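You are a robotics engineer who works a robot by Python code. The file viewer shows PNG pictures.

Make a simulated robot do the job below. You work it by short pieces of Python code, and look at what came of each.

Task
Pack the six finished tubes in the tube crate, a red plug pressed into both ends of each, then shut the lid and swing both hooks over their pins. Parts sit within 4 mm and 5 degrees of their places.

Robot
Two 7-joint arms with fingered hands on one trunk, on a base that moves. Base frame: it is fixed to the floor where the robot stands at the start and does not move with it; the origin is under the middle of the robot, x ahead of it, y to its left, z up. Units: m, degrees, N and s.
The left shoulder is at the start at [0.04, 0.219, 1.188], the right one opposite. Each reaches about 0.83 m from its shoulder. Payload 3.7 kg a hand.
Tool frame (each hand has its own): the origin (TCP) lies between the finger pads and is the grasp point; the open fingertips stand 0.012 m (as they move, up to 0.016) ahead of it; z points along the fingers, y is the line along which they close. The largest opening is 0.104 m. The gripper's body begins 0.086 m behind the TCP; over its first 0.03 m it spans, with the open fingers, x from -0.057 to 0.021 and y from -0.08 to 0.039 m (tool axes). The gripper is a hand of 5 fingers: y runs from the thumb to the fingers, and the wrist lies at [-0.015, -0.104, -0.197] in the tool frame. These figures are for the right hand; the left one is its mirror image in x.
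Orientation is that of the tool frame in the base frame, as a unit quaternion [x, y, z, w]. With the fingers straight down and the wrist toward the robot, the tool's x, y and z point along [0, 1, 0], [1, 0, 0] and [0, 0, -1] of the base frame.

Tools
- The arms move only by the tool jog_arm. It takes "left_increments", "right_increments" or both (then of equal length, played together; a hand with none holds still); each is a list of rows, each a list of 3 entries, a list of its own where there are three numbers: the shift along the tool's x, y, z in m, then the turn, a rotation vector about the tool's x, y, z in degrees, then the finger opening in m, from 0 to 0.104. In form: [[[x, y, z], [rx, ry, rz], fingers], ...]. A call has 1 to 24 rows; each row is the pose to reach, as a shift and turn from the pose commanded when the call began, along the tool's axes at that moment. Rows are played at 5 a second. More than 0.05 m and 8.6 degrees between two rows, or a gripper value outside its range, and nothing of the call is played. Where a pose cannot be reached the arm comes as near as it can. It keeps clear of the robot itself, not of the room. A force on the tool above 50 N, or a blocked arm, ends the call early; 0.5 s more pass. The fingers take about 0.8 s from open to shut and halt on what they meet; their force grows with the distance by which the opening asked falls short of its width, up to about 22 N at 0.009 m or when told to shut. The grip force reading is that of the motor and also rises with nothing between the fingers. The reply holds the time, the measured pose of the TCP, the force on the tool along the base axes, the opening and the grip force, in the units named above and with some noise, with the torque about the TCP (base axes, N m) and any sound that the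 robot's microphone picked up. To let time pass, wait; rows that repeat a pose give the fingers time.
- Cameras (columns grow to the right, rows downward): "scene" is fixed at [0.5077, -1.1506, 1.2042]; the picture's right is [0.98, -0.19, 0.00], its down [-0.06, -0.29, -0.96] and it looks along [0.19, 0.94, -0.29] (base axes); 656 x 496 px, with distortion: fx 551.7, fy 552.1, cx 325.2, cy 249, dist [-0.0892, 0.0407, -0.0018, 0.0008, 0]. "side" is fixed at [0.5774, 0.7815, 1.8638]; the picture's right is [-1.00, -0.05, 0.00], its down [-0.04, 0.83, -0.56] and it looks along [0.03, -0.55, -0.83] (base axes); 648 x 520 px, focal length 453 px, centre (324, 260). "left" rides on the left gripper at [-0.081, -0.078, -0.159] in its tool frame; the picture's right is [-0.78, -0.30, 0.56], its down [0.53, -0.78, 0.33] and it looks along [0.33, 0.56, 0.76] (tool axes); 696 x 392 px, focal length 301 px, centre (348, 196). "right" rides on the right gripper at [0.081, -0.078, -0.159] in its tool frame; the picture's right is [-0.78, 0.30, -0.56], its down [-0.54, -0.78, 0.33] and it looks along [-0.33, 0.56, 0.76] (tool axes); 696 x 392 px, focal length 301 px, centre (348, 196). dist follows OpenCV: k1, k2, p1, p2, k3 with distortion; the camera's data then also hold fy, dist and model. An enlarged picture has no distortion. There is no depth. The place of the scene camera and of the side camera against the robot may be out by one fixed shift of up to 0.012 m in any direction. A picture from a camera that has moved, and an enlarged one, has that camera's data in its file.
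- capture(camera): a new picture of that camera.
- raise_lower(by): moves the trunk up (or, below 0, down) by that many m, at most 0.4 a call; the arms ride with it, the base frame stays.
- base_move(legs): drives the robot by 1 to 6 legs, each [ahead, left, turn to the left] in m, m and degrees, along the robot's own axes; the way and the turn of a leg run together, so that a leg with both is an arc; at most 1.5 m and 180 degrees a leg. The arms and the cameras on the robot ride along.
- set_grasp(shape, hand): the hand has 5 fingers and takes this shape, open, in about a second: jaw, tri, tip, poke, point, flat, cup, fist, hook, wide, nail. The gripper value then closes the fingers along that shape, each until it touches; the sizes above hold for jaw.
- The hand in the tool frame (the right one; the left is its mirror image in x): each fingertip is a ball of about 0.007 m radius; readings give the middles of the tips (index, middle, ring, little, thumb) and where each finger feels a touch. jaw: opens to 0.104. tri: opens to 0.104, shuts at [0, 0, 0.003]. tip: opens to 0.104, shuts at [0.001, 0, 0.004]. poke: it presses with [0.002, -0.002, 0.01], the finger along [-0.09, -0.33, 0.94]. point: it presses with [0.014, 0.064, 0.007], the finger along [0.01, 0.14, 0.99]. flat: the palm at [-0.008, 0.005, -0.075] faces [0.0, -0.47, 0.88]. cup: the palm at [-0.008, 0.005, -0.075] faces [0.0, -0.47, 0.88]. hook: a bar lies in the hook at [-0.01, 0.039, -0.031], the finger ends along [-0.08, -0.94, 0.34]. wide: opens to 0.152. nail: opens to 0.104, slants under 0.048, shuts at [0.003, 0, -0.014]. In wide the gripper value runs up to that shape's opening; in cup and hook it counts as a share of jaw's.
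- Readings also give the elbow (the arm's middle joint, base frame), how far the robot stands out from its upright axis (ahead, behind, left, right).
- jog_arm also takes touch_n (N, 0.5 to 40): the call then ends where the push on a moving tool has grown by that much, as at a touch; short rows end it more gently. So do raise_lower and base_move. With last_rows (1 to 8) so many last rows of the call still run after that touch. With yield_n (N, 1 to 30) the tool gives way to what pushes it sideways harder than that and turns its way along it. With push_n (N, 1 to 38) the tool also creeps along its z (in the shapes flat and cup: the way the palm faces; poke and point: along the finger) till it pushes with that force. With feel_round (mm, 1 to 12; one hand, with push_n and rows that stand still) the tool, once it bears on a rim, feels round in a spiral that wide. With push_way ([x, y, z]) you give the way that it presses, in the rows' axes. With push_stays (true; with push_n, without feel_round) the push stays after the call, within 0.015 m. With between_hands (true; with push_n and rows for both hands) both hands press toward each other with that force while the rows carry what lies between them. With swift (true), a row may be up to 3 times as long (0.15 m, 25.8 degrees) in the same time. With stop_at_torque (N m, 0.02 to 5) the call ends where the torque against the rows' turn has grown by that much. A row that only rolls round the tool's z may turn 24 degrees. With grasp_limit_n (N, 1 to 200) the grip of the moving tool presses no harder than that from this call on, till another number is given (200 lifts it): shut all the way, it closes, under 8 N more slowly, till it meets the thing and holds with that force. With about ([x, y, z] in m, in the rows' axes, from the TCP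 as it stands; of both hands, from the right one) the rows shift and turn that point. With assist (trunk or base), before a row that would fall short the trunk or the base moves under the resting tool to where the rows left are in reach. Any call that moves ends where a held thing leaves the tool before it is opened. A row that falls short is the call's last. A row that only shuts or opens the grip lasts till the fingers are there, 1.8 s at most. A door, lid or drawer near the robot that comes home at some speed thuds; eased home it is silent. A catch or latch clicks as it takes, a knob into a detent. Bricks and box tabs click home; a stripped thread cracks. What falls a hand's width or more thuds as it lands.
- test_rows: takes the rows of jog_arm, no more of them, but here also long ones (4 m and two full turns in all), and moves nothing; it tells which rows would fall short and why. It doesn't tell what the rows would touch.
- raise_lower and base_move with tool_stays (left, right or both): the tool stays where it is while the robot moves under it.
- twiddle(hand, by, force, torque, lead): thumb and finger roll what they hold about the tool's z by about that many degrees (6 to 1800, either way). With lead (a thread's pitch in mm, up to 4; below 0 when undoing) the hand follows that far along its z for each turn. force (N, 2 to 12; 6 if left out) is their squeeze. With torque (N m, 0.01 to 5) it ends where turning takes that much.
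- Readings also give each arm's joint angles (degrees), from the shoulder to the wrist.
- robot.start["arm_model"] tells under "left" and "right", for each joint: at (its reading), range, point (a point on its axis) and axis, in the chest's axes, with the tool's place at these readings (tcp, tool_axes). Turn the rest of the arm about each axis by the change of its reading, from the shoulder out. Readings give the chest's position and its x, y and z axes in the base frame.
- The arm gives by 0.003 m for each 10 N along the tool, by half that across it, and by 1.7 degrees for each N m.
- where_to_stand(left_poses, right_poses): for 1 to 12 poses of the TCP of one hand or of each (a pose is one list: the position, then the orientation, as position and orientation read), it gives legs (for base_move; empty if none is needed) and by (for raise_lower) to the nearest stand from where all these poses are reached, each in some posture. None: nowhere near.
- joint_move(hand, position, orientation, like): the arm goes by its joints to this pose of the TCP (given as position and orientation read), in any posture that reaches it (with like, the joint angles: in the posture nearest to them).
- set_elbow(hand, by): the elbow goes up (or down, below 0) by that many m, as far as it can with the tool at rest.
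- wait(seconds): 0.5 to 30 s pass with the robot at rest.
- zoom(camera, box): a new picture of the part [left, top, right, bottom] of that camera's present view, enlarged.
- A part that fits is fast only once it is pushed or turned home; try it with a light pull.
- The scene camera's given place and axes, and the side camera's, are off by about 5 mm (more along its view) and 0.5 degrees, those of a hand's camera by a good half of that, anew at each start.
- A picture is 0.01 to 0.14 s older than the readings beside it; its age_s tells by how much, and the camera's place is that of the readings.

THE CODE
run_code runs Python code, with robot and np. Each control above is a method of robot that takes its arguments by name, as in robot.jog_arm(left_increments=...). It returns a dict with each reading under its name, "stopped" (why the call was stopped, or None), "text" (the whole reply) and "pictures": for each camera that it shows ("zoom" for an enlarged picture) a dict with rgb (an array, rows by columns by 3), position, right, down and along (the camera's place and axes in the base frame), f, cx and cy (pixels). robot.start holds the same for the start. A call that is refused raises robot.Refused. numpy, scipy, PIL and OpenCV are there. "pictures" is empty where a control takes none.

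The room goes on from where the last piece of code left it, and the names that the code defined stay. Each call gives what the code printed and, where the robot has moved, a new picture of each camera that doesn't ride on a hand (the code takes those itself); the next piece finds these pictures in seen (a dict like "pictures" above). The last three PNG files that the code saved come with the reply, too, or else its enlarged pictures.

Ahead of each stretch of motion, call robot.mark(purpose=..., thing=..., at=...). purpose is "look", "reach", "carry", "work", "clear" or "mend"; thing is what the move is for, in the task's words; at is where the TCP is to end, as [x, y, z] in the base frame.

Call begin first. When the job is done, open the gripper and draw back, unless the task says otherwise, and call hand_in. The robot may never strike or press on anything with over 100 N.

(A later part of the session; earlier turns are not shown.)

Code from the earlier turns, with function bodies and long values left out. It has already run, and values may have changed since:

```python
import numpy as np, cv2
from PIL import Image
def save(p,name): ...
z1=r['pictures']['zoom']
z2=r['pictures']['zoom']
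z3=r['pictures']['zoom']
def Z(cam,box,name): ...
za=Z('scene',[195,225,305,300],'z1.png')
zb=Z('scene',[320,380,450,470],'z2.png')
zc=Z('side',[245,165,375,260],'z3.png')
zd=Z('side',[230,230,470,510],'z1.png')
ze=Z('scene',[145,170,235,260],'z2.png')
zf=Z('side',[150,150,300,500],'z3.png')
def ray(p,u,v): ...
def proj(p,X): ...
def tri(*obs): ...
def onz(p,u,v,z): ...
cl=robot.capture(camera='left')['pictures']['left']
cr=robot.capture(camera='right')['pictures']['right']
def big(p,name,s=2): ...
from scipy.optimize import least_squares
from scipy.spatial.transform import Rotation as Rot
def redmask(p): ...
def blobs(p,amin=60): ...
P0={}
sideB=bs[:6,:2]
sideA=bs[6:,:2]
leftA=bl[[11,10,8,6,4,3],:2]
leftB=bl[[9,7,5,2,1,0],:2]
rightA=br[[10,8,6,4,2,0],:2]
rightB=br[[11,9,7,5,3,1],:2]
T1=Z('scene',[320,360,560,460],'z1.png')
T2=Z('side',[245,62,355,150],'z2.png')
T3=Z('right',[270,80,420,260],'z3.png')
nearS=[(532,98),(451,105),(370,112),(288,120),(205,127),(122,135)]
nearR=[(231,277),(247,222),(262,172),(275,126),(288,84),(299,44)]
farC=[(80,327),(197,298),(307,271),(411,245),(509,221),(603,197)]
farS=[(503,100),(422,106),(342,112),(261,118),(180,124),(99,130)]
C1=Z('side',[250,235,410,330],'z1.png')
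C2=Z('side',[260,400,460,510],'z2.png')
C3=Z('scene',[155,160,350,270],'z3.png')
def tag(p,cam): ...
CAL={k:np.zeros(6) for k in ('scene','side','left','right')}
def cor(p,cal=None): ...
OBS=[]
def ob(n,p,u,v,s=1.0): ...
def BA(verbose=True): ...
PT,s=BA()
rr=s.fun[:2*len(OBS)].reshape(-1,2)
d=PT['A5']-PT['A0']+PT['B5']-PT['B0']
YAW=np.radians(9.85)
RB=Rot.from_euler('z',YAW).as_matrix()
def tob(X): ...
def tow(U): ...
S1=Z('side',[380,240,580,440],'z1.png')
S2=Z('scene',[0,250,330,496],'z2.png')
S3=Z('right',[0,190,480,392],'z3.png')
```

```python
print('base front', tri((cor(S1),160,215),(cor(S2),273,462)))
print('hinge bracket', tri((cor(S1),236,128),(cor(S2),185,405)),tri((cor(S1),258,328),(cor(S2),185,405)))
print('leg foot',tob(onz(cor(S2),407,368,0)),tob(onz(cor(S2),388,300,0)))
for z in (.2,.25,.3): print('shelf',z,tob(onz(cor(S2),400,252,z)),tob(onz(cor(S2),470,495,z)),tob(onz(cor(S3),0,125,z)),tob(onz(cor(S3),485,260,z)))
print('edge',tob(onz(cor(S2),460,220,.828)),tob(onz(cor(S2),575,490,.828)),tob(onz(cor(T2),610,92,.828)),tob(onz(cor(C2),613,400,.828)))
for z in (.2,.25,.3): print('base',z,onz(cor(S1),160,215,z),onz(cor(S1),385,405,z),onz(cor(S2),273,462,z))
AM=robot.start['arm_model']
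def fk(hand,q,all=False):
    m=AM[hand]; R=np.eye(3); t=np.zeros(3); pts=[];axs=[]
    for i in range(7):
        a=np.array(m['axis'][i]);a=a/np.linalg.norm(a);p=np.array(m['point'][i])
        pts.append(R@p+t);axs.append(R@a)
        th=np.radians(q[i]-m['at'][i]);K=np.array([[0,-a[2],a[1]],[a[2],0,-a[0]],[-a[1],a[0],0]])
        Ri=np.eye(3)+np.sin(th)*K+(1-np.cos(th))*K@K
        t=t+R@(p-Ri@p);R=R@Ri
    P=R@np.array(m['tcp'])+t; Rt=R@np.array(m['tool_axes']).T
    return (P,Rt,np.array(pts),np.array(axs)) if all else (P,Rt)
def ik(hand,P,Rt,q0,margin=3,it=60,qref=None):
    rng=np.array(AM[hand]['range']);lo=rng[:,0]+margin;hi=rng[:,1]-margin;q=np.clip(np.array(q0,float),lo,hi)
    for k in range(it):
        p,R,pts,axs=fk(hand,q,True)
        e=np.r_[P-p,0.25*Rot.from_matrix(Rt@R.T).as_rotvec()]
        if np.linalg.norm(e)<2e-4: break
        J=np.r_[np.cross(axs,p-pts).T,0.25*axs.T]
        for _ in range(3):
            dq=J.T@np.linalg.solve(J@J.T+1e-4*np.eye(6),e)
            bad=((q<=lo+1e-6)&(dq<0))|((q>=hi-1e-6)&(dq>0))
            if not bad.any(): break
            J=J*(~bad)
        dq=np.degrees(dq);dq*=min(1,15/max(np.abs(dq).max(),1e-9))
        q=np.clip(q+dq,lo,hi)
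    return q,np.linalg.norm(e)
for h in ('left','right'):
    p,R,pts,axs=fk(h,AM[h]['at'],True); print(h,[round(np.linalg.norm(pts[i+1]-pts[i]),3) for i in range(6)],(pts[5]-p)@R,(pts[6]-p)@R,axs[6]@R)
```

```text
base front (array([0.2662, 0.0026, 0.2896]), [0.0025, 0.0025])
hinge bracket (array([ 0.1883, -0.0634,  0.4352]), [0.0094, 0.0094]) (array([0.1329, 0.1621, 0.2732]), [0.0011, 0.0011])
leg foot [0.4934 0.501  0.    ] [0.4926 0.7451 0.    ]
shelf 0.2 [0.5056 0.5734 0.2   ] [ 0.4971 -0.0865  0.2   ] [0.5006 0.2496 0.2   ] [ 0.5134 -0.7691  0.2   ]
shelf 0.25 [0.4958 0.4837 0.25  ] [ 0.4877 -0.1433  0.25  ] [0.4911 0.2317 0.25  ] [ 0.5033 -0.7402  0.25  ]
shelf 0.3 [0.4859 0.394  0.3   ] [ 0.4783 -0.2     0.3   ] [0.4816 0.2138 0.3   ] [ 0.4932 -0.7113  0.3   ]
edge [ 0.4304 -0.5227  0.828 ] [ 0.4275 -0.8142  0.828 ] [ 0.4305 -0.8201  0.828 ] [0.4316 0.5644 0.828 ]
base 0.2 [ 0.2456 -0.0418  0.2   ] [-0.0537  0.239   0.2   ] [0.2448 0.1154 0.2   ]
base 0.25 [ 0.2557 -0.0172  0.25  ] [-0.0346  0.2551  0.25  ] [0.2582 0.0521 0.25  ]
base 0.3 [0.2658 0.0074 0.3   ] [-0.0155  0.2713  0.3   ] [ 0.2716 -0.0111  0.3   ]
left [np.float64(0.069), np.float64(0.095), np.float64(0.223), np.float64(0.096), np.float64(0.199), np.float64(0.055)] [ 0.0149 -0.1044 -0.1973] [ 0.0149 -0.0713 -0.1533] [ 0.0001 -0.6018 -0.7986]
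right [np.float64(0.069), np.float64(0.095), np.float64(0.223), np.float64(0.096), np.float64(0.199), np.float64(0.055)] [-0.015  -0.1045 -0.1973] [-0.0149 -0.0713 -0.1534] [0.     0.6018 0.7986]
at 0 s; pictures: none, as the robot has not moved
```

```python
def Rxyz(x,y,z): return np.array([x,y,z],float).T
def R_ins(hand,al,rho):
    al,rho=np.radians([al,rho]); sg=1 if hand=='right' else -1
    y=np.array([1,0,0.]);z=np.array([0,sg*np.cos(al),-np.sin(al)])
    return Rot.from_rotvec([0,-rho,0]).as_matrix()@Rxyz(np.cross(y,z),y,z)
def R_pick(hand,al,psi):
    al,psi=np.radians([al,psi]); sg=1 if hand=='right' else -1
    y=np.array([1,0,0.]);z=np.array([0,-sg*np.sin(al),-np.cos(al)])
    return Rot.from_rotvec([0,0,sg*psi]).as_matrix()@Rxyz(np.cross(y,z),y,z)
def R_tube(rho): return Rot.from_rotvec([0,-np.radians(rho),0]).as_matrix()@Rxyz([0,1,0],[1,0,0],[0,0,-1])
def reach(hand,U,R,st,q0=None):
    ub,vb,hd,zc_=st; Rh=Rot.from_euler('z',hd,degrees=True).as_matrix()
    P=(np.array(U)-[ub,vb,zc_])@Rh; Rt=Rh.T@R
    return ik(hand,P,Rt,AM[hand]['at'] if q0 is None else q0)
for st in [(0.12,-0.36,0,1.187),(0.12,-0.36,0,1.12),(0.15,-0.36,0,1.15)]:
    print('STAND',st)
    for nm,h,U,R in [('pickR near','right',[.504,-.156,.855],R_pick('right',50,45)),('pickR far','right',[.604,-.108,.855],R_pick('right',50,45)),
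       ('insR0','right',[.504,-.80,.853],R_ins('right',50,20)),('insR5','right',[.754,-.80,.853],R_ins('right',50,20)),
       ('pickL near','left',[.654,-.156,.855],R_pick('left',50,45)),('pickL far','left',[.754,-.108,.855],R_pick('left',50,45)),
       ('insL0','left',[.504,-.26,.853],R_ins('left',50,20)),('insL5','left',[.754,-.26,.853],R_ins('left',50,20)),
       ('tube0','left',[.504,-.53,.853],R_tube(0)),('tube5','left',[.754,-.53,.853],R_tube(0)),('tube5 15','left',[.754,-.53,.853],R_tube(15)),
       ('crate0','left',[.49,.262,.86],R_tube(0)),('crate5','left',[.742,.262,.86],R_tube(0)),('crate5 15','left',[.742,.262,.86],R_tube(15))]:
        q,e=reach(h,U,R,st); print(f'{nm:12s}',np.round(q),round(e,4),'elbow z',round(fk(h,q,True)[2][3][2]+st[3],3))
```

```text
STAND (0.12, -0.36, 0, 1.187)
pickR near   [  46.  -20.  -94.   77.  -13. -102.   27.] 0.0527 elbow z 0.984
pickR far    [ 57. -20. -93.  60.  -2. -88.  31.] 0.1176 elbow z 1.03
insR0        [  1.  90. -51.  86.  32.  42.  79.] 0.0 elbow z 1.173
insR5        [ 54.  40. -38.  17. 132. -59. -58.] 0.0299 elbow z 1.055
pickL near   [ 49.  45. -78. 111.  -1. -65.  19.] 0.0 elbow z 1.036
pickL far    [ 53.  42. -72.  89.   8. -48.   8.] 0.0 elbow z 1.043
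insL0        [ -4.  50. -37. 127.  -2. -26.  81.] 0.0 elbow z 0.975
insL5        [ 42.  33. -54.  75.  58. -16.  33.] 0.0001 elbow z 0.991
tube0        [  53.  -12.  -84.   88.   15. -101.   87.] 0.0 elbow z 1.006
tube5        [ 72. -20. -84.  30.  37. -58.  64.] 0.0336 elbow z 1.098
tube5 15     [ 66. -20. -83.  35.  13. -58.  77.] 0.018 elbow z 1.072
crate0       [ 35.  97. -68.  80. 130. -26. -40.] 0.0 elbow z 1.206
crate5       [ 64.  45. -38.  20.  76. -53. -42.] 0.0398 elbow z 1.101
crate5 15    [ 59.  46. -31.  17.  94. -42. -60.] 0.0322 elbow z 1.088
STAND (0.12, -0.36, 0, 1.12)
pickR near   [  51.  -20.  -89.   86.   -8. -109.   23.] 0.0459 elbow z 0.94
pickR far    [ 62. -20. -87.  67.   4. -94.  26.] 0.1099 elbow z 0.986
insR0        [ 120.  108. -142.   94.  161.  -38.  -58.] 0.0001 elbow z 1.063
insR5        [ 56.  47. -43.  29. 132. -57. -47.] 0.0 elbow z 1.008
pickL near   [ 56.  48. -75. 118.   8. -71.  14.] 0.0 elbow z 0.997
pickL far    [ 59.  44. -70.  95.  17. -54.   2.] 0.0 elbow z 1.003
insL0        [  1.  54. -34. 137.   8. -36.  79.] 0.0001 elbow z 0.927
insL5        [ 42.  33. -45.  84.  53. -29.  37.] 0.0 elbow z 0.927
tube0        [  65.  -13.  -83.   92.   27. -107.   91.] 0.0 elbow z 0.994
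tube5        [ 79. -20. -82.  32.  42. -64.  62.] 0.027 elbow z 1.066
tube5 15     [ 77. -20. -90.  40.  28. -63.  77.] 0.0029 elbow z 1.054
crate0       [ 40. 102. -65.  84. 122. -34. -31.] 0.0002 elbow z 1.164
crate5       [ 72.  46. -35.  20.  69. -60. -39.] 0.0278 elbow z 1.065
crate5 15    [ 67.  48. -32.  18.  86. -49. -53.] 0.0002 elbow z 1.052
STAND (0.15, -0.36, 0, 1.15)
pickR near   [  45.  -20.  -92.   86.  -17. -110.   22.] 0.0558 elbow z 0.943
pickR far    [ 55. -20. -89.  70.  -2. -92.  26.] 0.0804 elbow z 0.985
insR0        [  4. 100. -60.  94.  43.  46.  72.] 0.0 elbow z 1.191
insR5        [ 47.  52. -44.  40. 139. -52. -49.] 0.0 elbow z 1.022
pickL near   [ 51.  49. -77. 121.   2. -72.  18.] 0.0 elbow z 1.014
pickL far    [ 54.  47. -71. 100.  11. -55.   7.] 0.0 elbow z 1.021
insL0        [ -9.  54. -33. 137.  -3. -31.  83.] 0.0 elbow z 0.954
insL5        [ 37.  36. -46.  88.  47. -25.  43.] 0.0 elbow z 0.946
tube0        [  61.  -13.  -87.   95.   25. -107.   95.] 0.0 elbow z 1.005
tube5        [ 77. -20. -89.  37.  44. -65.  67.] 0.0101 elbow z 1.086
tube5 15     [ 64. -19. -75.  48.   8. -69.  73.] 0.0002 elbow z 1.029
crate0       [ 46. 104. -77.  87. 129. -28. -39.] 0.0 elbow z 1.194
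crate5       [ 73.  45. -36.  11.  73. -57. -48.] 0.0671 elbow z 1.098
crate5 15    [ 52.  56. -33.  35.  93. -44. -46.] 0.0001 elbow z 1.05
at 0 s; pictures: none, as the robot has not moved
```

```python
import time
def slack(hand,U,R,st):
    # best margin over elbow swivel: joint margin (deg) limited, via ik with growing margins
    best=-1
    for q0 in ([50,40,-60,80,30,-50,30],):
        q=np.array(q0,float)
        for mg in (2,8,14,20,28):
            ub,vb,hd,zc_=st; Rh=Rot.from_euler('z',hd,degrees=True).as_matrix()
            q,e=ik(hand,(np.array(U)-[ub,vb,zc_])@Rh,Rh.T@R,q,margin=mg,it=40)
            if e<5e-4: best=max(best,mg)
            else: break
    return best
t=time.time()
AL=50
for hd in (0,10,20):
  for vb in (-.28,-.33,-.38):
    st=(0.12,vb,hd,1.14)
    o=[]
    for psi in (45,70,90): o.append((slack('right',[.504,-.108,.855],R_pick('right',AL,psi),st),slack('right',[.604,-.108,.855],R_pick('right',AL,psi),st)))
    o+=[slack('right',[.504,-.82,.853],R_ins('right',AL,20),st),slack('right',[.754,-.82,.853],R_ins('right',AL,20),st),'L',
        slack('left',[.754,-.156,.855],R_pick('left',AL,45),st),slack('left',[.504,-.26,.853],R_ins('left',AL,20),st),slack('left',[.754,-.26,.853],R_ins('left',AL,20),st)]
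    print(st,o)
print(time.time()-t)
```

```text
(0.12, -0.28, 0, 1.14) [(2, 2), (14, 14), (20, 20), 28, -1, 'L', 28, 8, 28]
(0.12, -0.33, 0, 1.14) [(-1, -1), (2, 8), (14, 14), -1, -1, 'L', 28, 8, 28]
(0.12, -0.38, 0, 1.14) [(-1, -1), (-1, -1), (8, 8), -1, 20, 'L', 28, 8, 28]
(0.12, -0.28, 10, 1.14) [(2, 14), (20, 28), (20, 28), 28, -1, 'L', 28, 14, 28]
(0.12, -0.33, 10, 1.14) [(-1, 2), (14, 14), (20, 28), 28, -1, 'L', 28, 14, 28]
(0.12, -0.38, 10, 1.14) [(-1, -1), (2, 8), (14, 20), 28, 28, 'L', 28, 14, 28]
(0.12, -0.28, 20, 1.14) [(8, 14), (20, 28), (20, 28), 14, -1, 'L', 20, 20, 20]
(0.12, -0.33, 20, 1.14) [(2, 14), (20, 28), (28, 28), 14, 20, 'L', 28, 20, 28]
(0.12, -0.38, 20, 1.14) [(-1, 2), (14, 20), (20, 28), 28, 28, 'L', 28, 20, 28]
1.7377243041992188
at 0 s; pictures: none, as the robot has not moved
```

```python
def circ(C,ax,r,n=48):
    ax=np.array(ax,float);ax/=np.linalg.norm(ax);a=np.cross(ax,[0.3,0.5,0.8]);a/=np.linalg.norm(a);b=np.cross(ax,a);t=np.linspace(0,2*np.pi,n,endpoint=False)
    return np.array(C)+r*(np.outer(np.cos(t),a)+np.outer(np.sin(t),b))
def hull_area(p,C,r,h):
    pts=proj(p,np.r_[circ(C+[0,0,h/2],[0,0,1],r),circ(C-[0,0,h/2],[0,0,1],r)]).astype(np.float32)
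    return cv2.contourArea(cv2.convexHull(pts))
for r,h in ((.012,.012),(.0125,.012),(.013,.012),(.013,.010)):
    print(r,h,hull_area(cor(zc),PT['B2'],r,h),hull_area(cor(P0['left']),PT['A1'],r,h),hull_area(cor(P0['right']),PT['A0'],r,h))
print(1656,2772,1718)
def overlay(p,curves,name,s=2,col=(0,255,0)):
    im=np.ascontiguousarray(cv2.resize(np.asarray(p['rgb']).astype(np.uint8),None,fx=s,fy=s,interpolation=cv2.INTER_CUBIC))
    q=cor(p)
    for c in curves:
        c=np.atleast_2d(c); uv=(np.atleast_2d(proj(q,c))+0.5)*s-0.5
        if len(uv)==1: cv2.drawMarker(im,tuple(int(round(x)) for x in uv[0]),col,cv2.MARKER_CROSS,10,1)
        else: cv2.polylines(im,[np.round(uv*16).astype(np.int32)],True,col,1,cv2.LINE_AA,4)
    Image.fromarray(im).save(name)
EV=RB[:,1];EU=RB[:,0]
overlay(zb,[circ(PT[f'F{i}'],EV,r) for i in range(3) for r in (.0125,.005)],'a.png')
overlay(za,[circ(PT[f'B{i}']+[0,0,h],[0,0,1],.013) for i in range(3) for h in (.006,-.006)]+[tow([.4797,-.1761,.828])],'b.png')
robot.mark(purpose='reach',thing='red plug',at=list(PT['B0']))
r=robot.set_grasp(shape='tip',hand='right'); r=robot.set_grasp(shape='tip',hand='left'); print(r['text'])
```

```text
0.012 0.012 1609.4813195248134 2477.700318305986 1470.6756514285225
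0.0125 0.012 1722.459962198278 2659.0616788438056 1580.677670918405
0.013 0.012 1839.11237005773 2846.690039480105 1694.5834716202226
0.013 0.01 1739.4212293233722 2722.9405338210054 1631.2899622179102
1656 2772 1718
time_s: 1.8
left_position: [0.4681, 0.2001, 1.0545]
left_orientation: [0.707, 0.707, -0.001, -0.001]
left_wrist_force: [-1.0, 0.6, -0.7]
left_wrist_torque: [-0.01, 0.0, 0.02]
left_finger_gap: 0.1033
left_finger_force: 0.0
left_shape: tip
left_fingertips: [[-0.0008, 0.0579, 0.0027], [0.0087, -0.0032, -0.0421], [0.0253, -0.0077, -0.0499], [0.0356, -0.0084, -0.0547], [0.0002, -0.0587, 0.0022]]
left_joint angles: [63.7, 46.6, -43.7, 123.0, 53.2, -103.3, 54.7]
left_elbow: [0.2494, 0.4401, 1.0997]
right_position: [0.391, -0.1687, 1.1273]
right_orientation: [0.708, 0.707, 0.0, -0.002]
right_wrist_force: [-0.4, 0.2, -0.5]
right_wrist_torque: [-0.01, 0.0, 0.02]
right_finger_gap: 0.104
right_finger_force: 0.1
right_shape: tip
right_fingertips: [[-0.0005, 0.0583, 0.002], [-0.0093, -0.0032, -0.047], [-0.0251, -0.0086, -0.0553], [-0.0358, -0.0083, -0.0611], [0.0005, -0.0601, 0.002]]
right_joint angles: [89.5, 48.7, -55.9, 132.4, 74.7, -108.6, 73.9]
right_elbow: [0.2603, -0.4462, 1.1989]
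trunk travel left (down, up): [-0.425, 0.046]
robot x, y, heading: [0.0007, -0.0011, -0.2]
stands out: [0.534, 0.326, 0.516, 0.52]
chest position: [0.0026, -0.0007, 1.1872]
chest axes: [[1.0, 0.0, -0.002], [0.0, 1.0, -0.0001], [0.002, 0.0001, 1.0]]
at 2 s; pictures: scene, side, a.png, b.png
```

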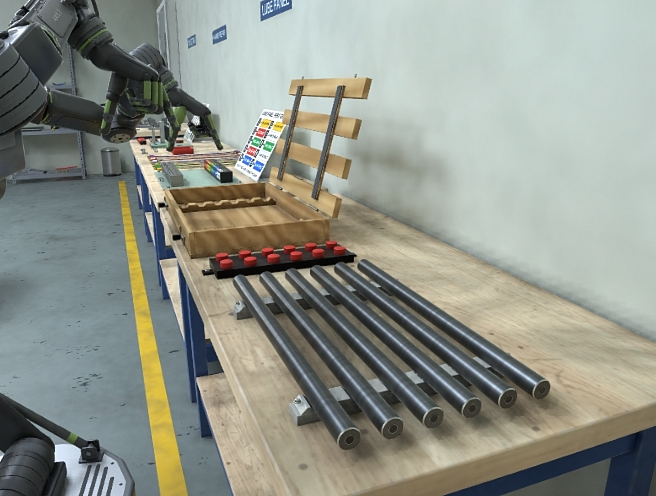

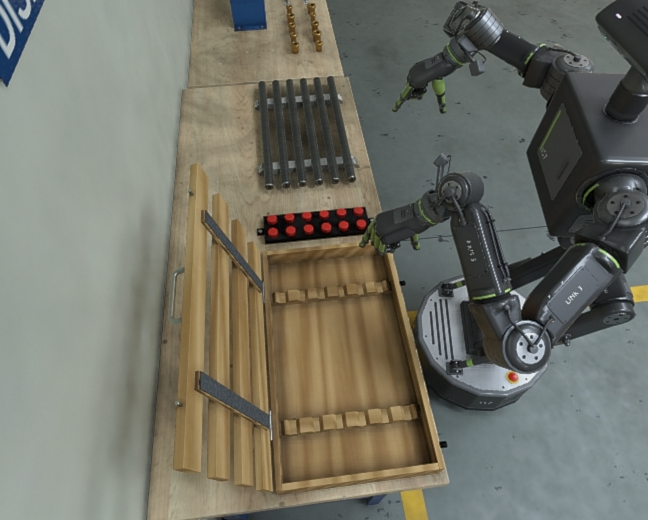

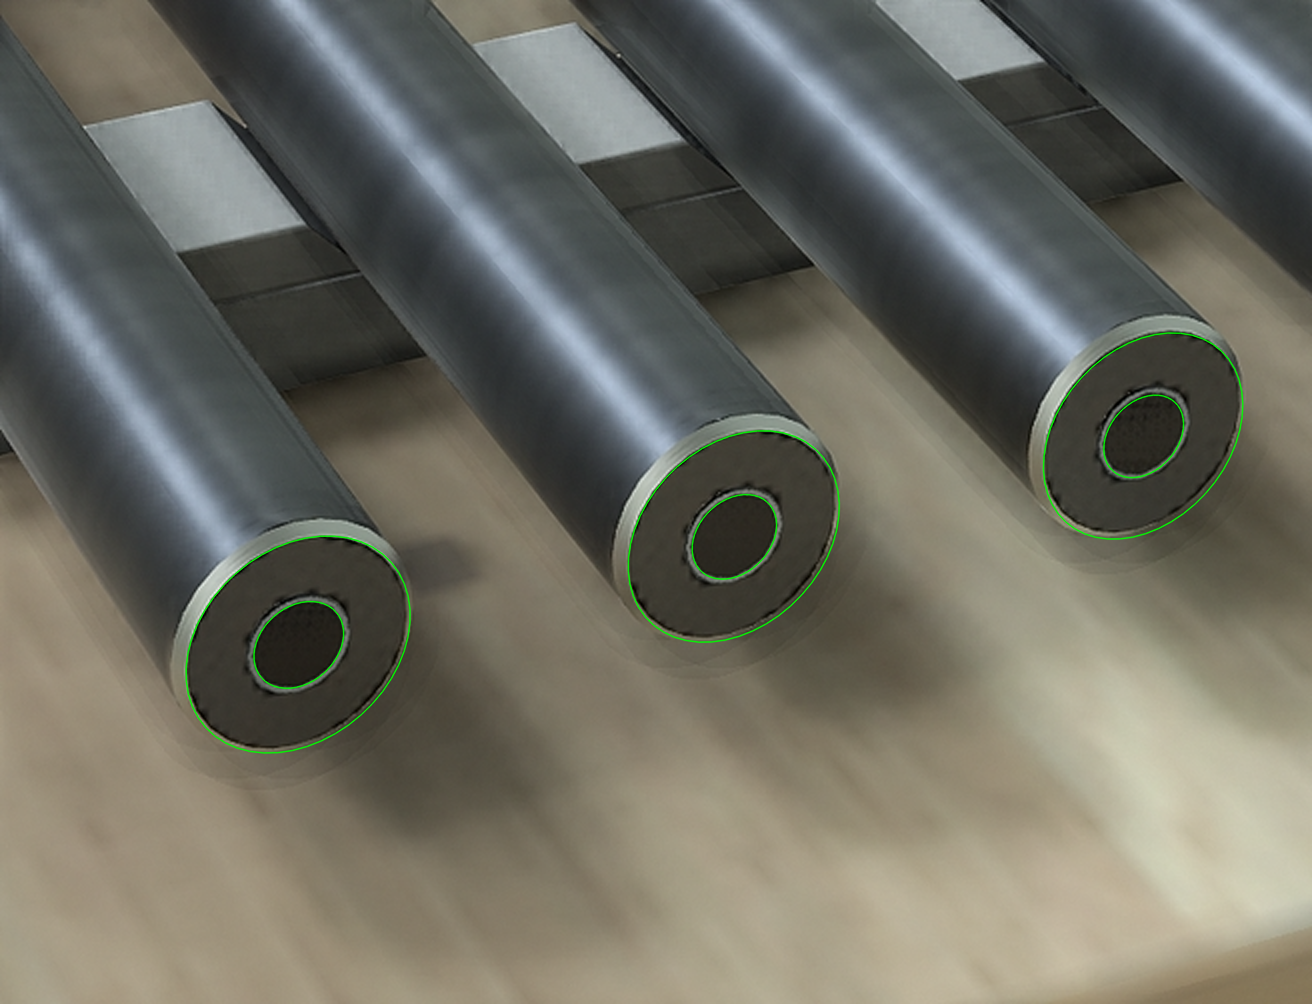

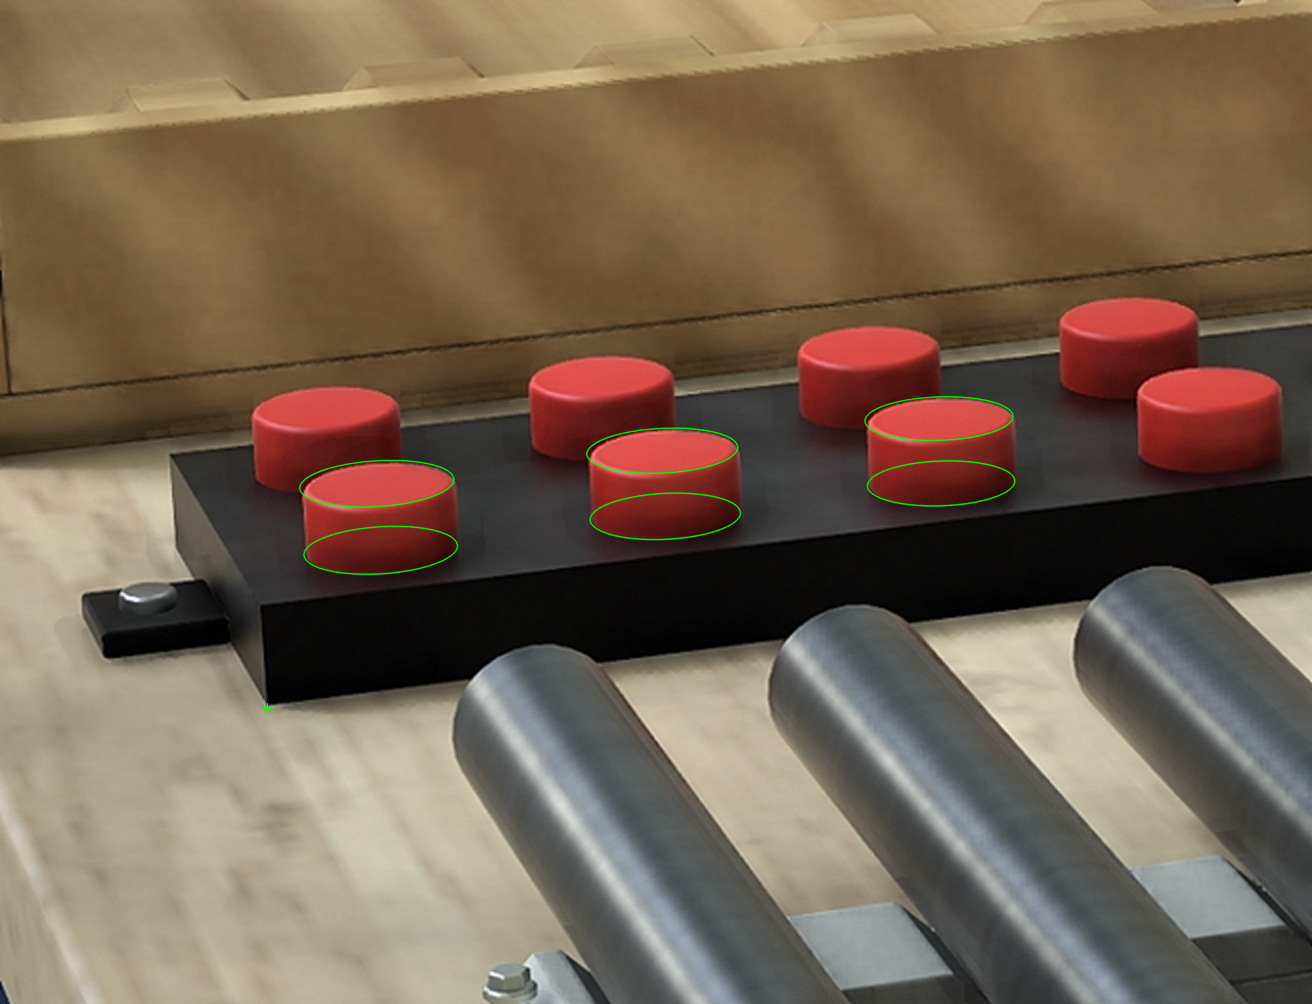

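```python
AL=45
for z in (1.187,1.13):
 for hd in (15,20):
  for vb in (-.34,-.37):
    st=(0.125,vb,hd,z)
    o=[]
    for psi in (65,75): o.append((slack('right',[.504,-.108,.855],R_pick('right',AL,psi),st),slack('right',[.604,-.108,.855],R_pick('right',AL,psi),st)))
    o+=[slack('right',[.504,-.82,.853],R_ins('right',AL,20),st),slack('right',[.754,-.82,.853],R_ins('right',AL,20),st),'L',
        slack('left',[.754,-.156,.855],R_pick('left',AL,45),st),slack('left',[.504,-.26,.853],R_ins('left',AL,20),st),slack('left',[.754,-.26,.853],R_ins('left',AL,20),st)]
    print(st,o)
print('packing, left hand')
for z in (1.187,1.13):
 for hd in (-10,-20,-30):
  for vb in (-.3,-.34):
    st=(0.125,vb,hd,z)
    print(st,[slack('left',U,R_tube(rho),st) for U,rho in (([.504,-.53,.853],0),([.754,-.53,.853],0),([.754,-.53,.853],12),([.49,.262,.86],0),([.742,.262,.86],0),([.742,.262,.86],12))])
def wpose(U,R): return list(tow(U))+list(Rot.from_matrix(RB@R).as_quat())
rp=[wpose([.504,-.108,.855],R_pick('right',AL,70)),wpose([.604,-.108,.855],R_pick('right',AL,70)),wpose([.504,-.82,.853],R_ins('right',AL,20)),wpose([.754,-.82,.853],R_ins('right',AL,20))]
lp=[wpose([.654,-.156,.855],R_pick('left',AL,45)),wpose([.754,-.108,.855],R_pick('left',AL,45)),wpose([.504,-.26,.853],R_ins('left',AL,20)),wpose([.754,-.26,.853],R_ins('left',AL,20))]
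print(robot.where_to_stand(left_poses=lp,right_poses=rp)['text'])
```

```text
(0.125, -0.34, 15, 1.187) [(14, 20), (20, 20), 28, -1, 'L', 28, 28, 28]
(0.125, -0.37, 15, 1.187) [(8, 14), (14, 20), 28, -1, 'L', 28, 28, 28]
(0.125, -0.34, 20, 1.187) [(20, 20), (20, 28), 8, -1, 'L', 28, 28, 20]
(0.125, -0.37, 20, 1.187) [(14, 20), (20, 20), 8, 14, 'L', 28, 28, 28]
(0.125, -0.34, 15, 1.13) [(14, 20), (20, 20), 28, -1, 'L', 28, 14, 28]
(0.125, -0.37, 15, 1.13) [(8, 14), (14, 20), 28, 28, 'L', 28, 20, 28]
(0.125, -0.34, 20, 1.13) [(14, 20), (20, 28), 28, 14, 'L', 28, 20, 28]
(0.125, -0.37, 20, 1.13) [(14, 20), (20, 20), 14, 28, 'L', 28, 20, 28]
packing, left hand
(0.125, -0.3, -10, 1.187) [8, -1, -1, 28, 28, 28]
(0.125, -0.34, -10, 1.187) [8, 2, 8, 28, -1, 28]
(0.125, -0.3, -20, 1.187) [8, 14, 14, 28, 28, 20]
(0.125, -0.34, -20, 1.187) [8, 20, 28, 28, 28, 28]
(0.125, -0.3, -30, 1.187) [8, 28, 28, 28, 28, 28]
(0.125, -0.34, -30, 1.187) [8, 28, 28, 28, 28, 28]
(0.125, -0.3, -10, 1.13) [8, -1, 2, 28, 28, 28]
(0.125, -0.34, -10, 1.13) [14, 8, 14, 28, 20, 28]
(0.125, -0.3, -20, 1.13) [14, 14, 20, 14, 28, 28]
(0.125, -0.34, -20, 1.13) [20, 28, 28, 20, 28, 20]
(0.125, -0.3, -30, 1.13) [20, 28, 28, 20, 28, 28]
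(0.125, -0.34, -30, 1.13) [28, 28, 28, 28, 28, 28]
legs: [[0.225, -0.375, 0.0], [0.0, 0.0, 30.0]]
by: -0.2
at 2 s; pictures: scene, side
```

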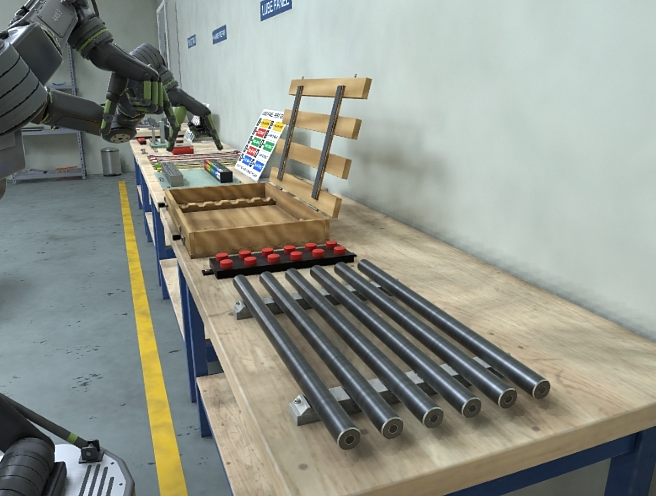

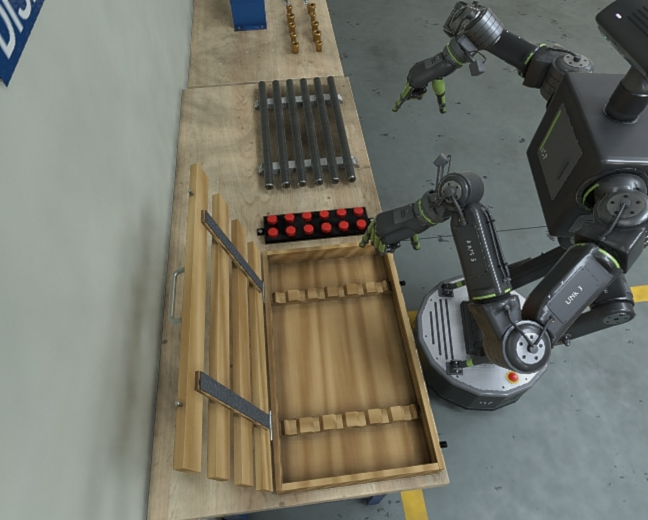

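```python
LAST=r
print(r['left_orientation'],r['left_position'])
def pose(hand,r=None):
    r=r or LAST
    return np.array(r[hand+'_position'],float),Rot.from_quat(r[hand+'_orientation']).as_matrix()
def bpose(hand,r=None):
    P,R=pose(hand,r); return tob(P),RB.T@R
def relrow(P0_,R0,P,R,g):
    return [list(map(float,(P-P0_)@R0)),list(map(float,np.degrees(Rot.from_matrix(R0.T@R).as_rotvec()))),float(g)]
def virt(U,R,st):
    ub,vb,hd,zc_=st; Rh=Rot.from_euler('z',hd,degrees=True).as_matrix()
    return (np.array(U)-[ub,vb,zc_])@Rh+np.array(LAST['chest position']),Rh.T@R
def vtest(hand,seq,st):
    P0_,R0=pose(hand)
    rows=[relrow(P0_,R0,*virt(U,R,st),0.04) for U,R in seq]
    return robot.test_rows(**{hand+'_increments':rows})
for st in [(0.13,-0.37,18,1.13)]:
  for psi in (70,):
    Rp=R_pick('right',AL,psi);Ri=R_ins('right',AL,20)
    o=vtest('right',[([.504,-.156,.90],Rp),([.504,-.108,.855],Rp),([.604,-.108,.855],Rp),([.6,-.15,.92],Rp),([.504,-.83,.92],Ri),([.504,-.82,.853],Ri),([.754,-.83,.853],Ri),([.754,-.79,.853],Ri)],st)
    print(o)
    Rp=R_pick('left',AL,45);Ri=R_ins('left',AL,20)
    o=vtest('left',[([.654,-.156,.90],Rp),([.654,-.156,.855],Rp),([.754,-.108,.855],Rp),([.7,-.15,.92],Rp),([.504,-.24,.92],Ri),([.504,-.24,.853],Ri),([.754,-.24,.853],Ri),([.754,-.28,.853],Ri)],st)
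    print(o['text'])
```

```text
[0.707, 0.707, -0.001, -0.001] [0.4681, 0.2001, 1.0545]
{'stopped': None, 'text': 'right hand would fall short: row 5, 6, 7 (row 5: joint 4 at its end (1 is at the shoulder); short by 0.459 m and 67.0 degrees; another posture of the arm reaches the last pose; with assist the robot looks for a place from which the rows are in reach)\nright fingertips at the last pose, as now bent (base frame): [[0.52, -0.609, 0.931], [0.442, -0.627, 0.936], [0.435, -0.643, 0.93], [0.433, -0.654, 0.926], [0.414, -0.575, 0.89]]', 'right hand would fall short': 'row 5, 6, 7 (row 5: joint 4 at its end (1 is at the shoulder); short by 0.459 m and 67.0 degrees; another posture of the arm reaches the last pose; with assist the robot looks for a place from which the rows are in reach)', 'right fingertips at the last pose, as now bent (base frame)': [[0.52, -0.609, 0.931], [0.442, -0.627, 0.936], [0.435, -0.643, 0.93], [0.433, -0.654, 0.926], [0.414, -0.575, 0.89]], 'pictures': {}}
every row is in reach
left fingertips at the last pose, as now bent (base frame): [[0.674, -0.128, 0.93], [0.622, -0.07, 0.932], [0.626, -0.054, 0.925], [0.629, -0.043, 0.92], [0.57, -0.093, 0.889]]
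at 2 s; pictures: scene, side
```

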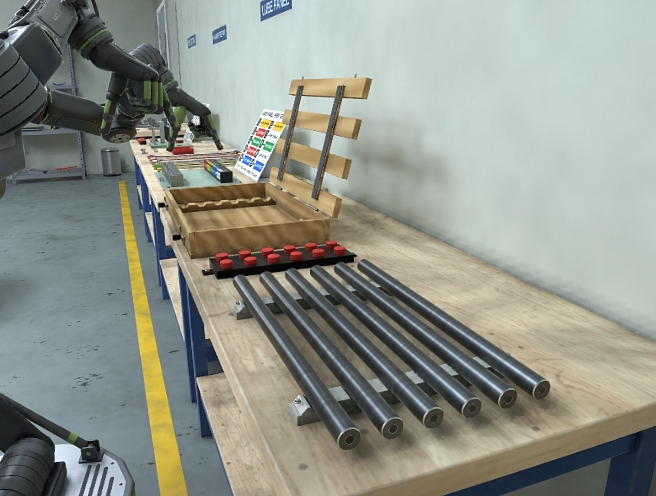

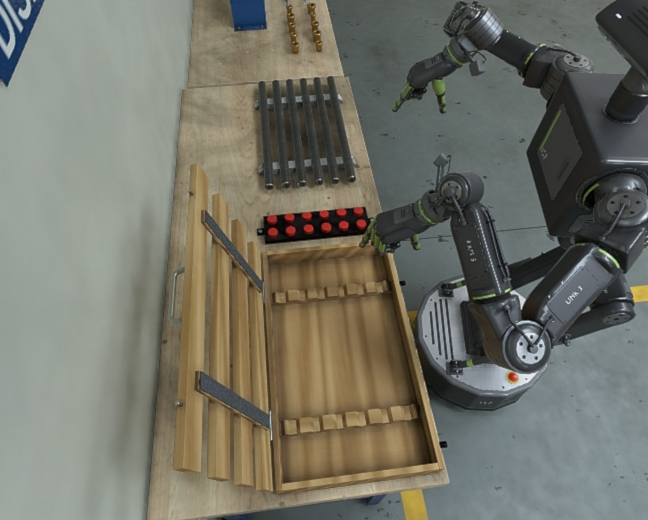

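```python
from scipy.spatial.transform import Slerp
def slerp(Ra,Rb,t): return Ra@Rot.from_rotvec(t*Rot.from_matrix(Ra.T@Rb).as_rotvec()).as_matrix()
for st in [(0.13,-0.37,18,1.13),(0.12,-0.37,15,1.14)]:
  for psi in (70,):
    Rp=R_pick('right',AL,psi);Ri=R_ins('right',AL,20)
    print(np.degrees(np.linalg.norm(Rot.from_matrix(Rp.T@Ri).as_rotvec())))
    o=vtest('right',[([.504,-.156,.90],Rp),([.504,-.108,.855],Rp),([.504,-.108,.90],Rp),([.62,-.33,.94],slerp(Rp,Ri,.3)),([.65,-.55,.94],slerp(Rp,Ri,.6)),([.58,-.74,.93],slerp(Rp,Ri,.9)),([.504,-.83,.9],Ri),([.504,-.82,.853],Ri),([.754,-.83,.853],Ri),([.754,-.79,.853],Ri),([.7,-.55,.94],slerp(Rp,Ri,.6)),([.604,-.108,.9],Rp),([.604,-.108,.855],Rp)],st)
    print(o['text'])
```

```text
100.2885851367625
right hand would fall short: row 12, 13 (row 12: joint 1, 2 at its end (1 is at the shoulder); short by 0.206 m and 27.0 degrees; another posture of the arm reaches the last pose; with assist the robot looks for a place from which the rows are in reach)
right fingertips at the last pose, as now bent (base frame): [[0.57, 0.147, 0.912], [0.51, 0.115, 0.953], [0.512, 0.109, 0.97], [0.515, 0.106, 0.982], [0.498, 0.054, 0.912]]
100.2885851367625
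right hand would fall short: row 11, 12, 13 (row 11: joint 7 at its end (1 is at the shoulder); short by 0.049 m and 8.0 degrees; another posture of the arm reaches the last pose; with assist the robot looks for a place from which the rows are in reach)
right fingertips at the last pose, as now bent (base frame): [[0.571, 0.174, 0.902], [0.513, 0.139, 0.943], [0.515, 0.133, 0.96], [0.518, 0.131, 0.972], [0.504, 0.077, 0.902]]
at 2 s; pictures: scene, side
```

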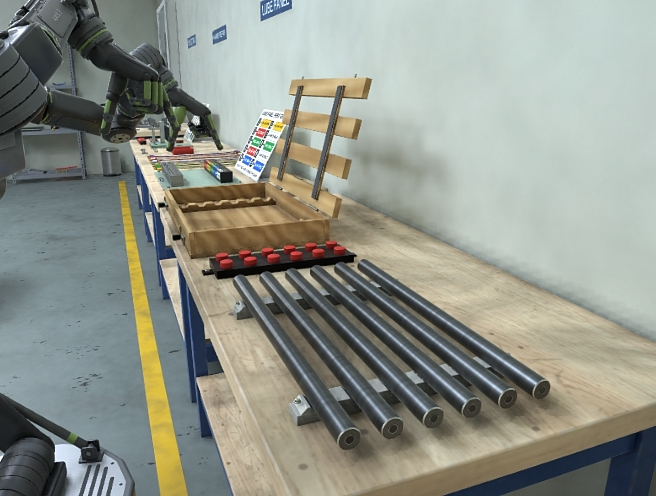

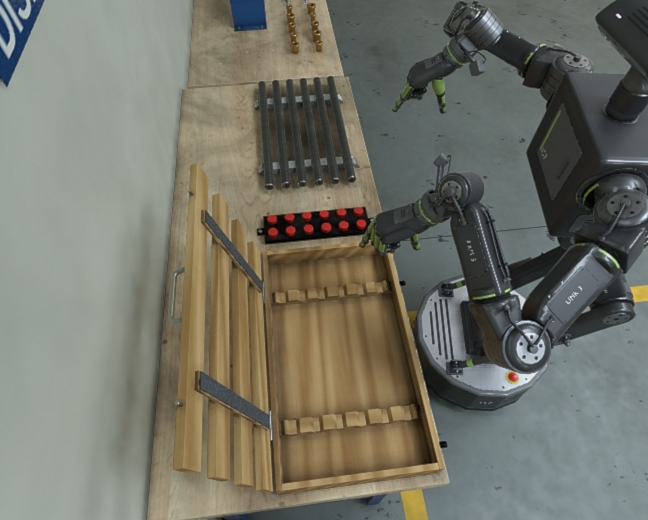

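```python
def cyc(st,psi,rho,ut,up,um=.66,al=45):
    Rp=R_pick('right',al,psi);Ri=R_ins('right',al,rho)
    go=[([um-.03,-.33,.94],slerp(Rp,Ri,.3)),([max(um,ut-.03),-.55,.94],slerp(Rp,Ri,.6)),([(max(um,ut)+ut)/2,-.74,.93],slerp(Rp,Ri,.9)),([ut,-.83,.89],Ri)]
    seq=[([up,-.108,.90],Rp),([up,-.108,.855],Rp),([up,-.108,.90],Rp)]+go+[([ut,-.82,.853],Ri),([ut,-.785,.853],Ri)]+go[::-1]+[([up,-.108,.9],Rp),([up,-.108,.855],Rp)]
    return vtest('right',seq,st)['text'].split('\n')[0][:130]
for st in [(0.13,-0.37,18,1.13),(0.13,-0.37,18,1.07)]:
    for rho in (0,10,20):
        for ut,up in ((.504,.504),(.604,.554),(.754,.604)):
            print(st,rho,ut,cyc(st,70,rho,ut,up))
```

```text
(0.13, -0.37, 18, 1.13) 0 0.504 every row is in reach
(0.13, -0.37, 18, 1.13) 0 0.604 every row is in reach
(0.13, -0.37, 18, 1.13) 0 0.754 every row is in reach
(0.13, -0.37, 18, 1.13) 10 0.504 every row is in reach
(0.13, -0.37, 18, 1.13) 10 0.604 every row is in reach
(0.13, -0.37, 18, 1.13) 10 0.754 every row is in reach
(0.13, -0.37, 18, 1.13) 20 0.504 every row is in reach
(0.13, -0.37, 18, 1.13) 20 0.604 every row is in reach
(0.13, -0.37, 18, 1.13) 20 0.754 right hand would fall short: row 6, 7, 8, 9, 10, 11 (row 6: joint 3, 5 at its end (1 is at the shoulder); short by 0.008 m and 1.0
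(0.13, -0.37, 18, 1.07) 0 0.504 every row is in reach
(0.13, -0.37, 18, 1.07) 0 0.604 every row is in reach
(0.13, -0.37, 18, 1.07) 0 0.754 every row is in reach
(0.13, -0.37, 18, 1.07) 10 0.504 every row is in reach
(0.13, -0.37, 18, 1.07) 10 0.604 every row is in reach
(0.13, -0.37, 18, 1.07) 10 0.754 every row is in reach
(0.13, -0.37, 18, 1.07) 20 0.504 every row is in reach
(0.13, -0.37, 18, 1.07) 20 0.604 every row is in reach
(0.13, -0.37, 18, 1.07) 20 0.754 right hand would fall short: row 7, 8, 9, 10 (row 7: joint 3, 5 at its end (1 is at the shoulder); short by 0.038 m and 4.0 degree
at 2 s; pictures: scene, side
```

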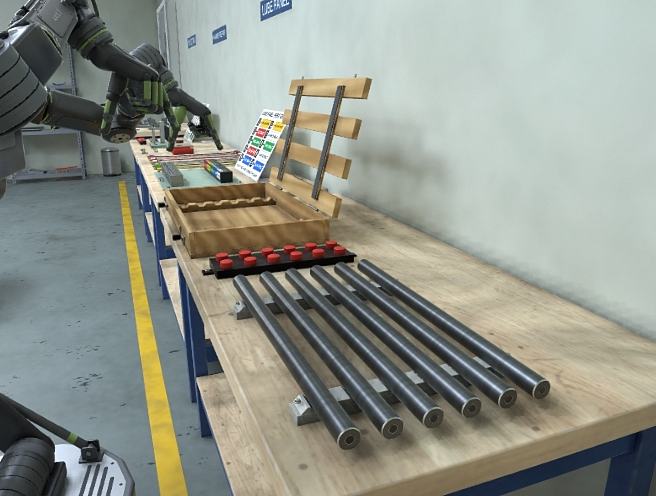

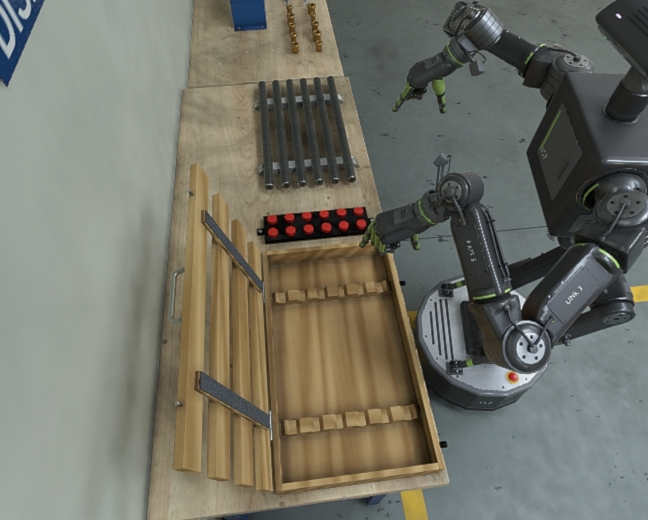

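```python
def leg_to(ub,vb,hd):
    x,y,h=LAST['robot x, y, heading']; T=tow([ub,vb,0])[:2]; th=np.radians(hd+np.degrees(YAW)-h)
    c,s_=np.cos(np.radians(h)),np.sin(np.radians(h)); d=np.array([[c,s_],[-s_,c]])@(T-[x,y])
    V=np.eye(2) if abs(th)<1e-4 else np.array([[np.sin(th),-(1-np.cos(th))],[1-np.cos(th),np.sin(th)]])/th
    a=np.linalg.solve(V,d); return [float(a[0]),float(a[1]),float(np.degrees(th))]
lg=leg_to(.135,-.375,18); print(lg)
robot.mark(purpose='reach',thing='red plug',at=list(PT['B0']))
LAST=robot.base_move(legs=[lg]); print(LAST['stopped'],LAST['robot x, y, heading'])
LAST=robot.raise_lower(by=-0.055); print(LAST['text'])
print(tob(LAST['chest position']),bpose('left'),bpose('right'))
def cap(cam): return tag(robot.capture(camera=cam)['pictures'][cam],cam)
def ZZ(cam,box,name=None):
    p=tag(robot.zoom(camera=cam,box=[int(round(b)) for b in box])['pictures']['zoom'],cam)
    if name: save(p,name)
    return p
cl1=cap('left');cr1=cap('right')
marks=[circ(PT[n]+[0,0,.006],[0,0,1],.013) for n in PT if n[0] in 'AB']+[circ(PT[n],EV,.0125) for n in PT if n[0] in 'NF']
def vis(p,cs): return [c for c in cs if np.all((np.atleast_2d(c)-p['position'])@p['along']>0.03)]
overlay(cl1,vis(cl1,marks),'a.png');overlay(cr1,vis(cr1,marks),'b.png')
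```

```text
[0.10935168904672335, -0.3860647207511147, 28.05]
None [0.2008, -0.3491, 28.2]
time_s: 5.8
left_position: [0.5159, 0.0472, 0.9984]
left_orientation: [0.514, 0.858, -0.001, -0.001]
left_wrist_force: [-0.3, -0.3, -0.6]
left_wrist_torque: [-0.01, 0.01, 0.04]
left_finger_gap: 0.104
left_finger_force: 0.0
left_shape: tip
left_fingertips: [[-0.0007, 0.0577, 0.003], [0.0087, -0.0047, -0.0474], [0.0246, -0.0074, -0.0547], [0.0367, -0.0082, -0.0609], [0.0004, -0.0598, 0.0022]]
left_joint angles: [63.6, 46.5, -43.8, 122.9, 53.1, -103.2, 54.6]
left_elbow: [0.2118, 0.1549, 1.0456]
right_position: [0.623, -0.3127, 1.0719]
right_orientation: [0.513, 0.858, -0.001, -0.001]
right_wrist_force: [1.0, -0.4, 0.1]
right_wrist_torque: [0.03, -0.03, 0.0]
right_finger_gap: 0.104
right_finger_force: 0.0
right_shape: tip
right_fingertips: [[-0.0005, 0.0583, 0.002], [-0.0093, -0.0032, -0.047], [-0.025, -0.0071, -0.0549], [-0.0358, -0.0083, -0.0611], [0.0005, -0.0601, 0.002]]
right_joint angles: [89.3, 48.7, -55.8, 132.5, 74.5, -108.7, 73.9]
right_elbow: [0.6401, -0.6181, 1.1426]
trunk travel left (down, up): [-0.37, 0.101]
robot x, y, heading: [0.2008, -0.3493, 28.2]
stands out: [0.535, 0.362, 0.516, 0.521]
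chest position: [0.2008, -0.3492, 1.1334]
chest axes: [[0.8816, 0.4721, -0.0017], [-0.4721, 0.8816, 0.0], [0.0015, 0.0008, 1.0]]
[ 0.1381 -0.3784  1.1334] (array([ 0.5164, -0.0418,  0.9984]), array([[-0.314 ,  0.9494, -0.0028],
       [ 0.9494,  0.314 , -0.0002],
       [ 0.0007, -0.0027, -1.    ]])) (array([ 0.5603, -0.4147,  1.0719]), array([[-0.3156,  0.9489, -0.0028],
       [ 0.9489,  0.3156, -0.0002],
       [ 0.0007, -0.0027, -1.    ]]))
at 6 s; pictures: scene, side, a.png, b.png
```

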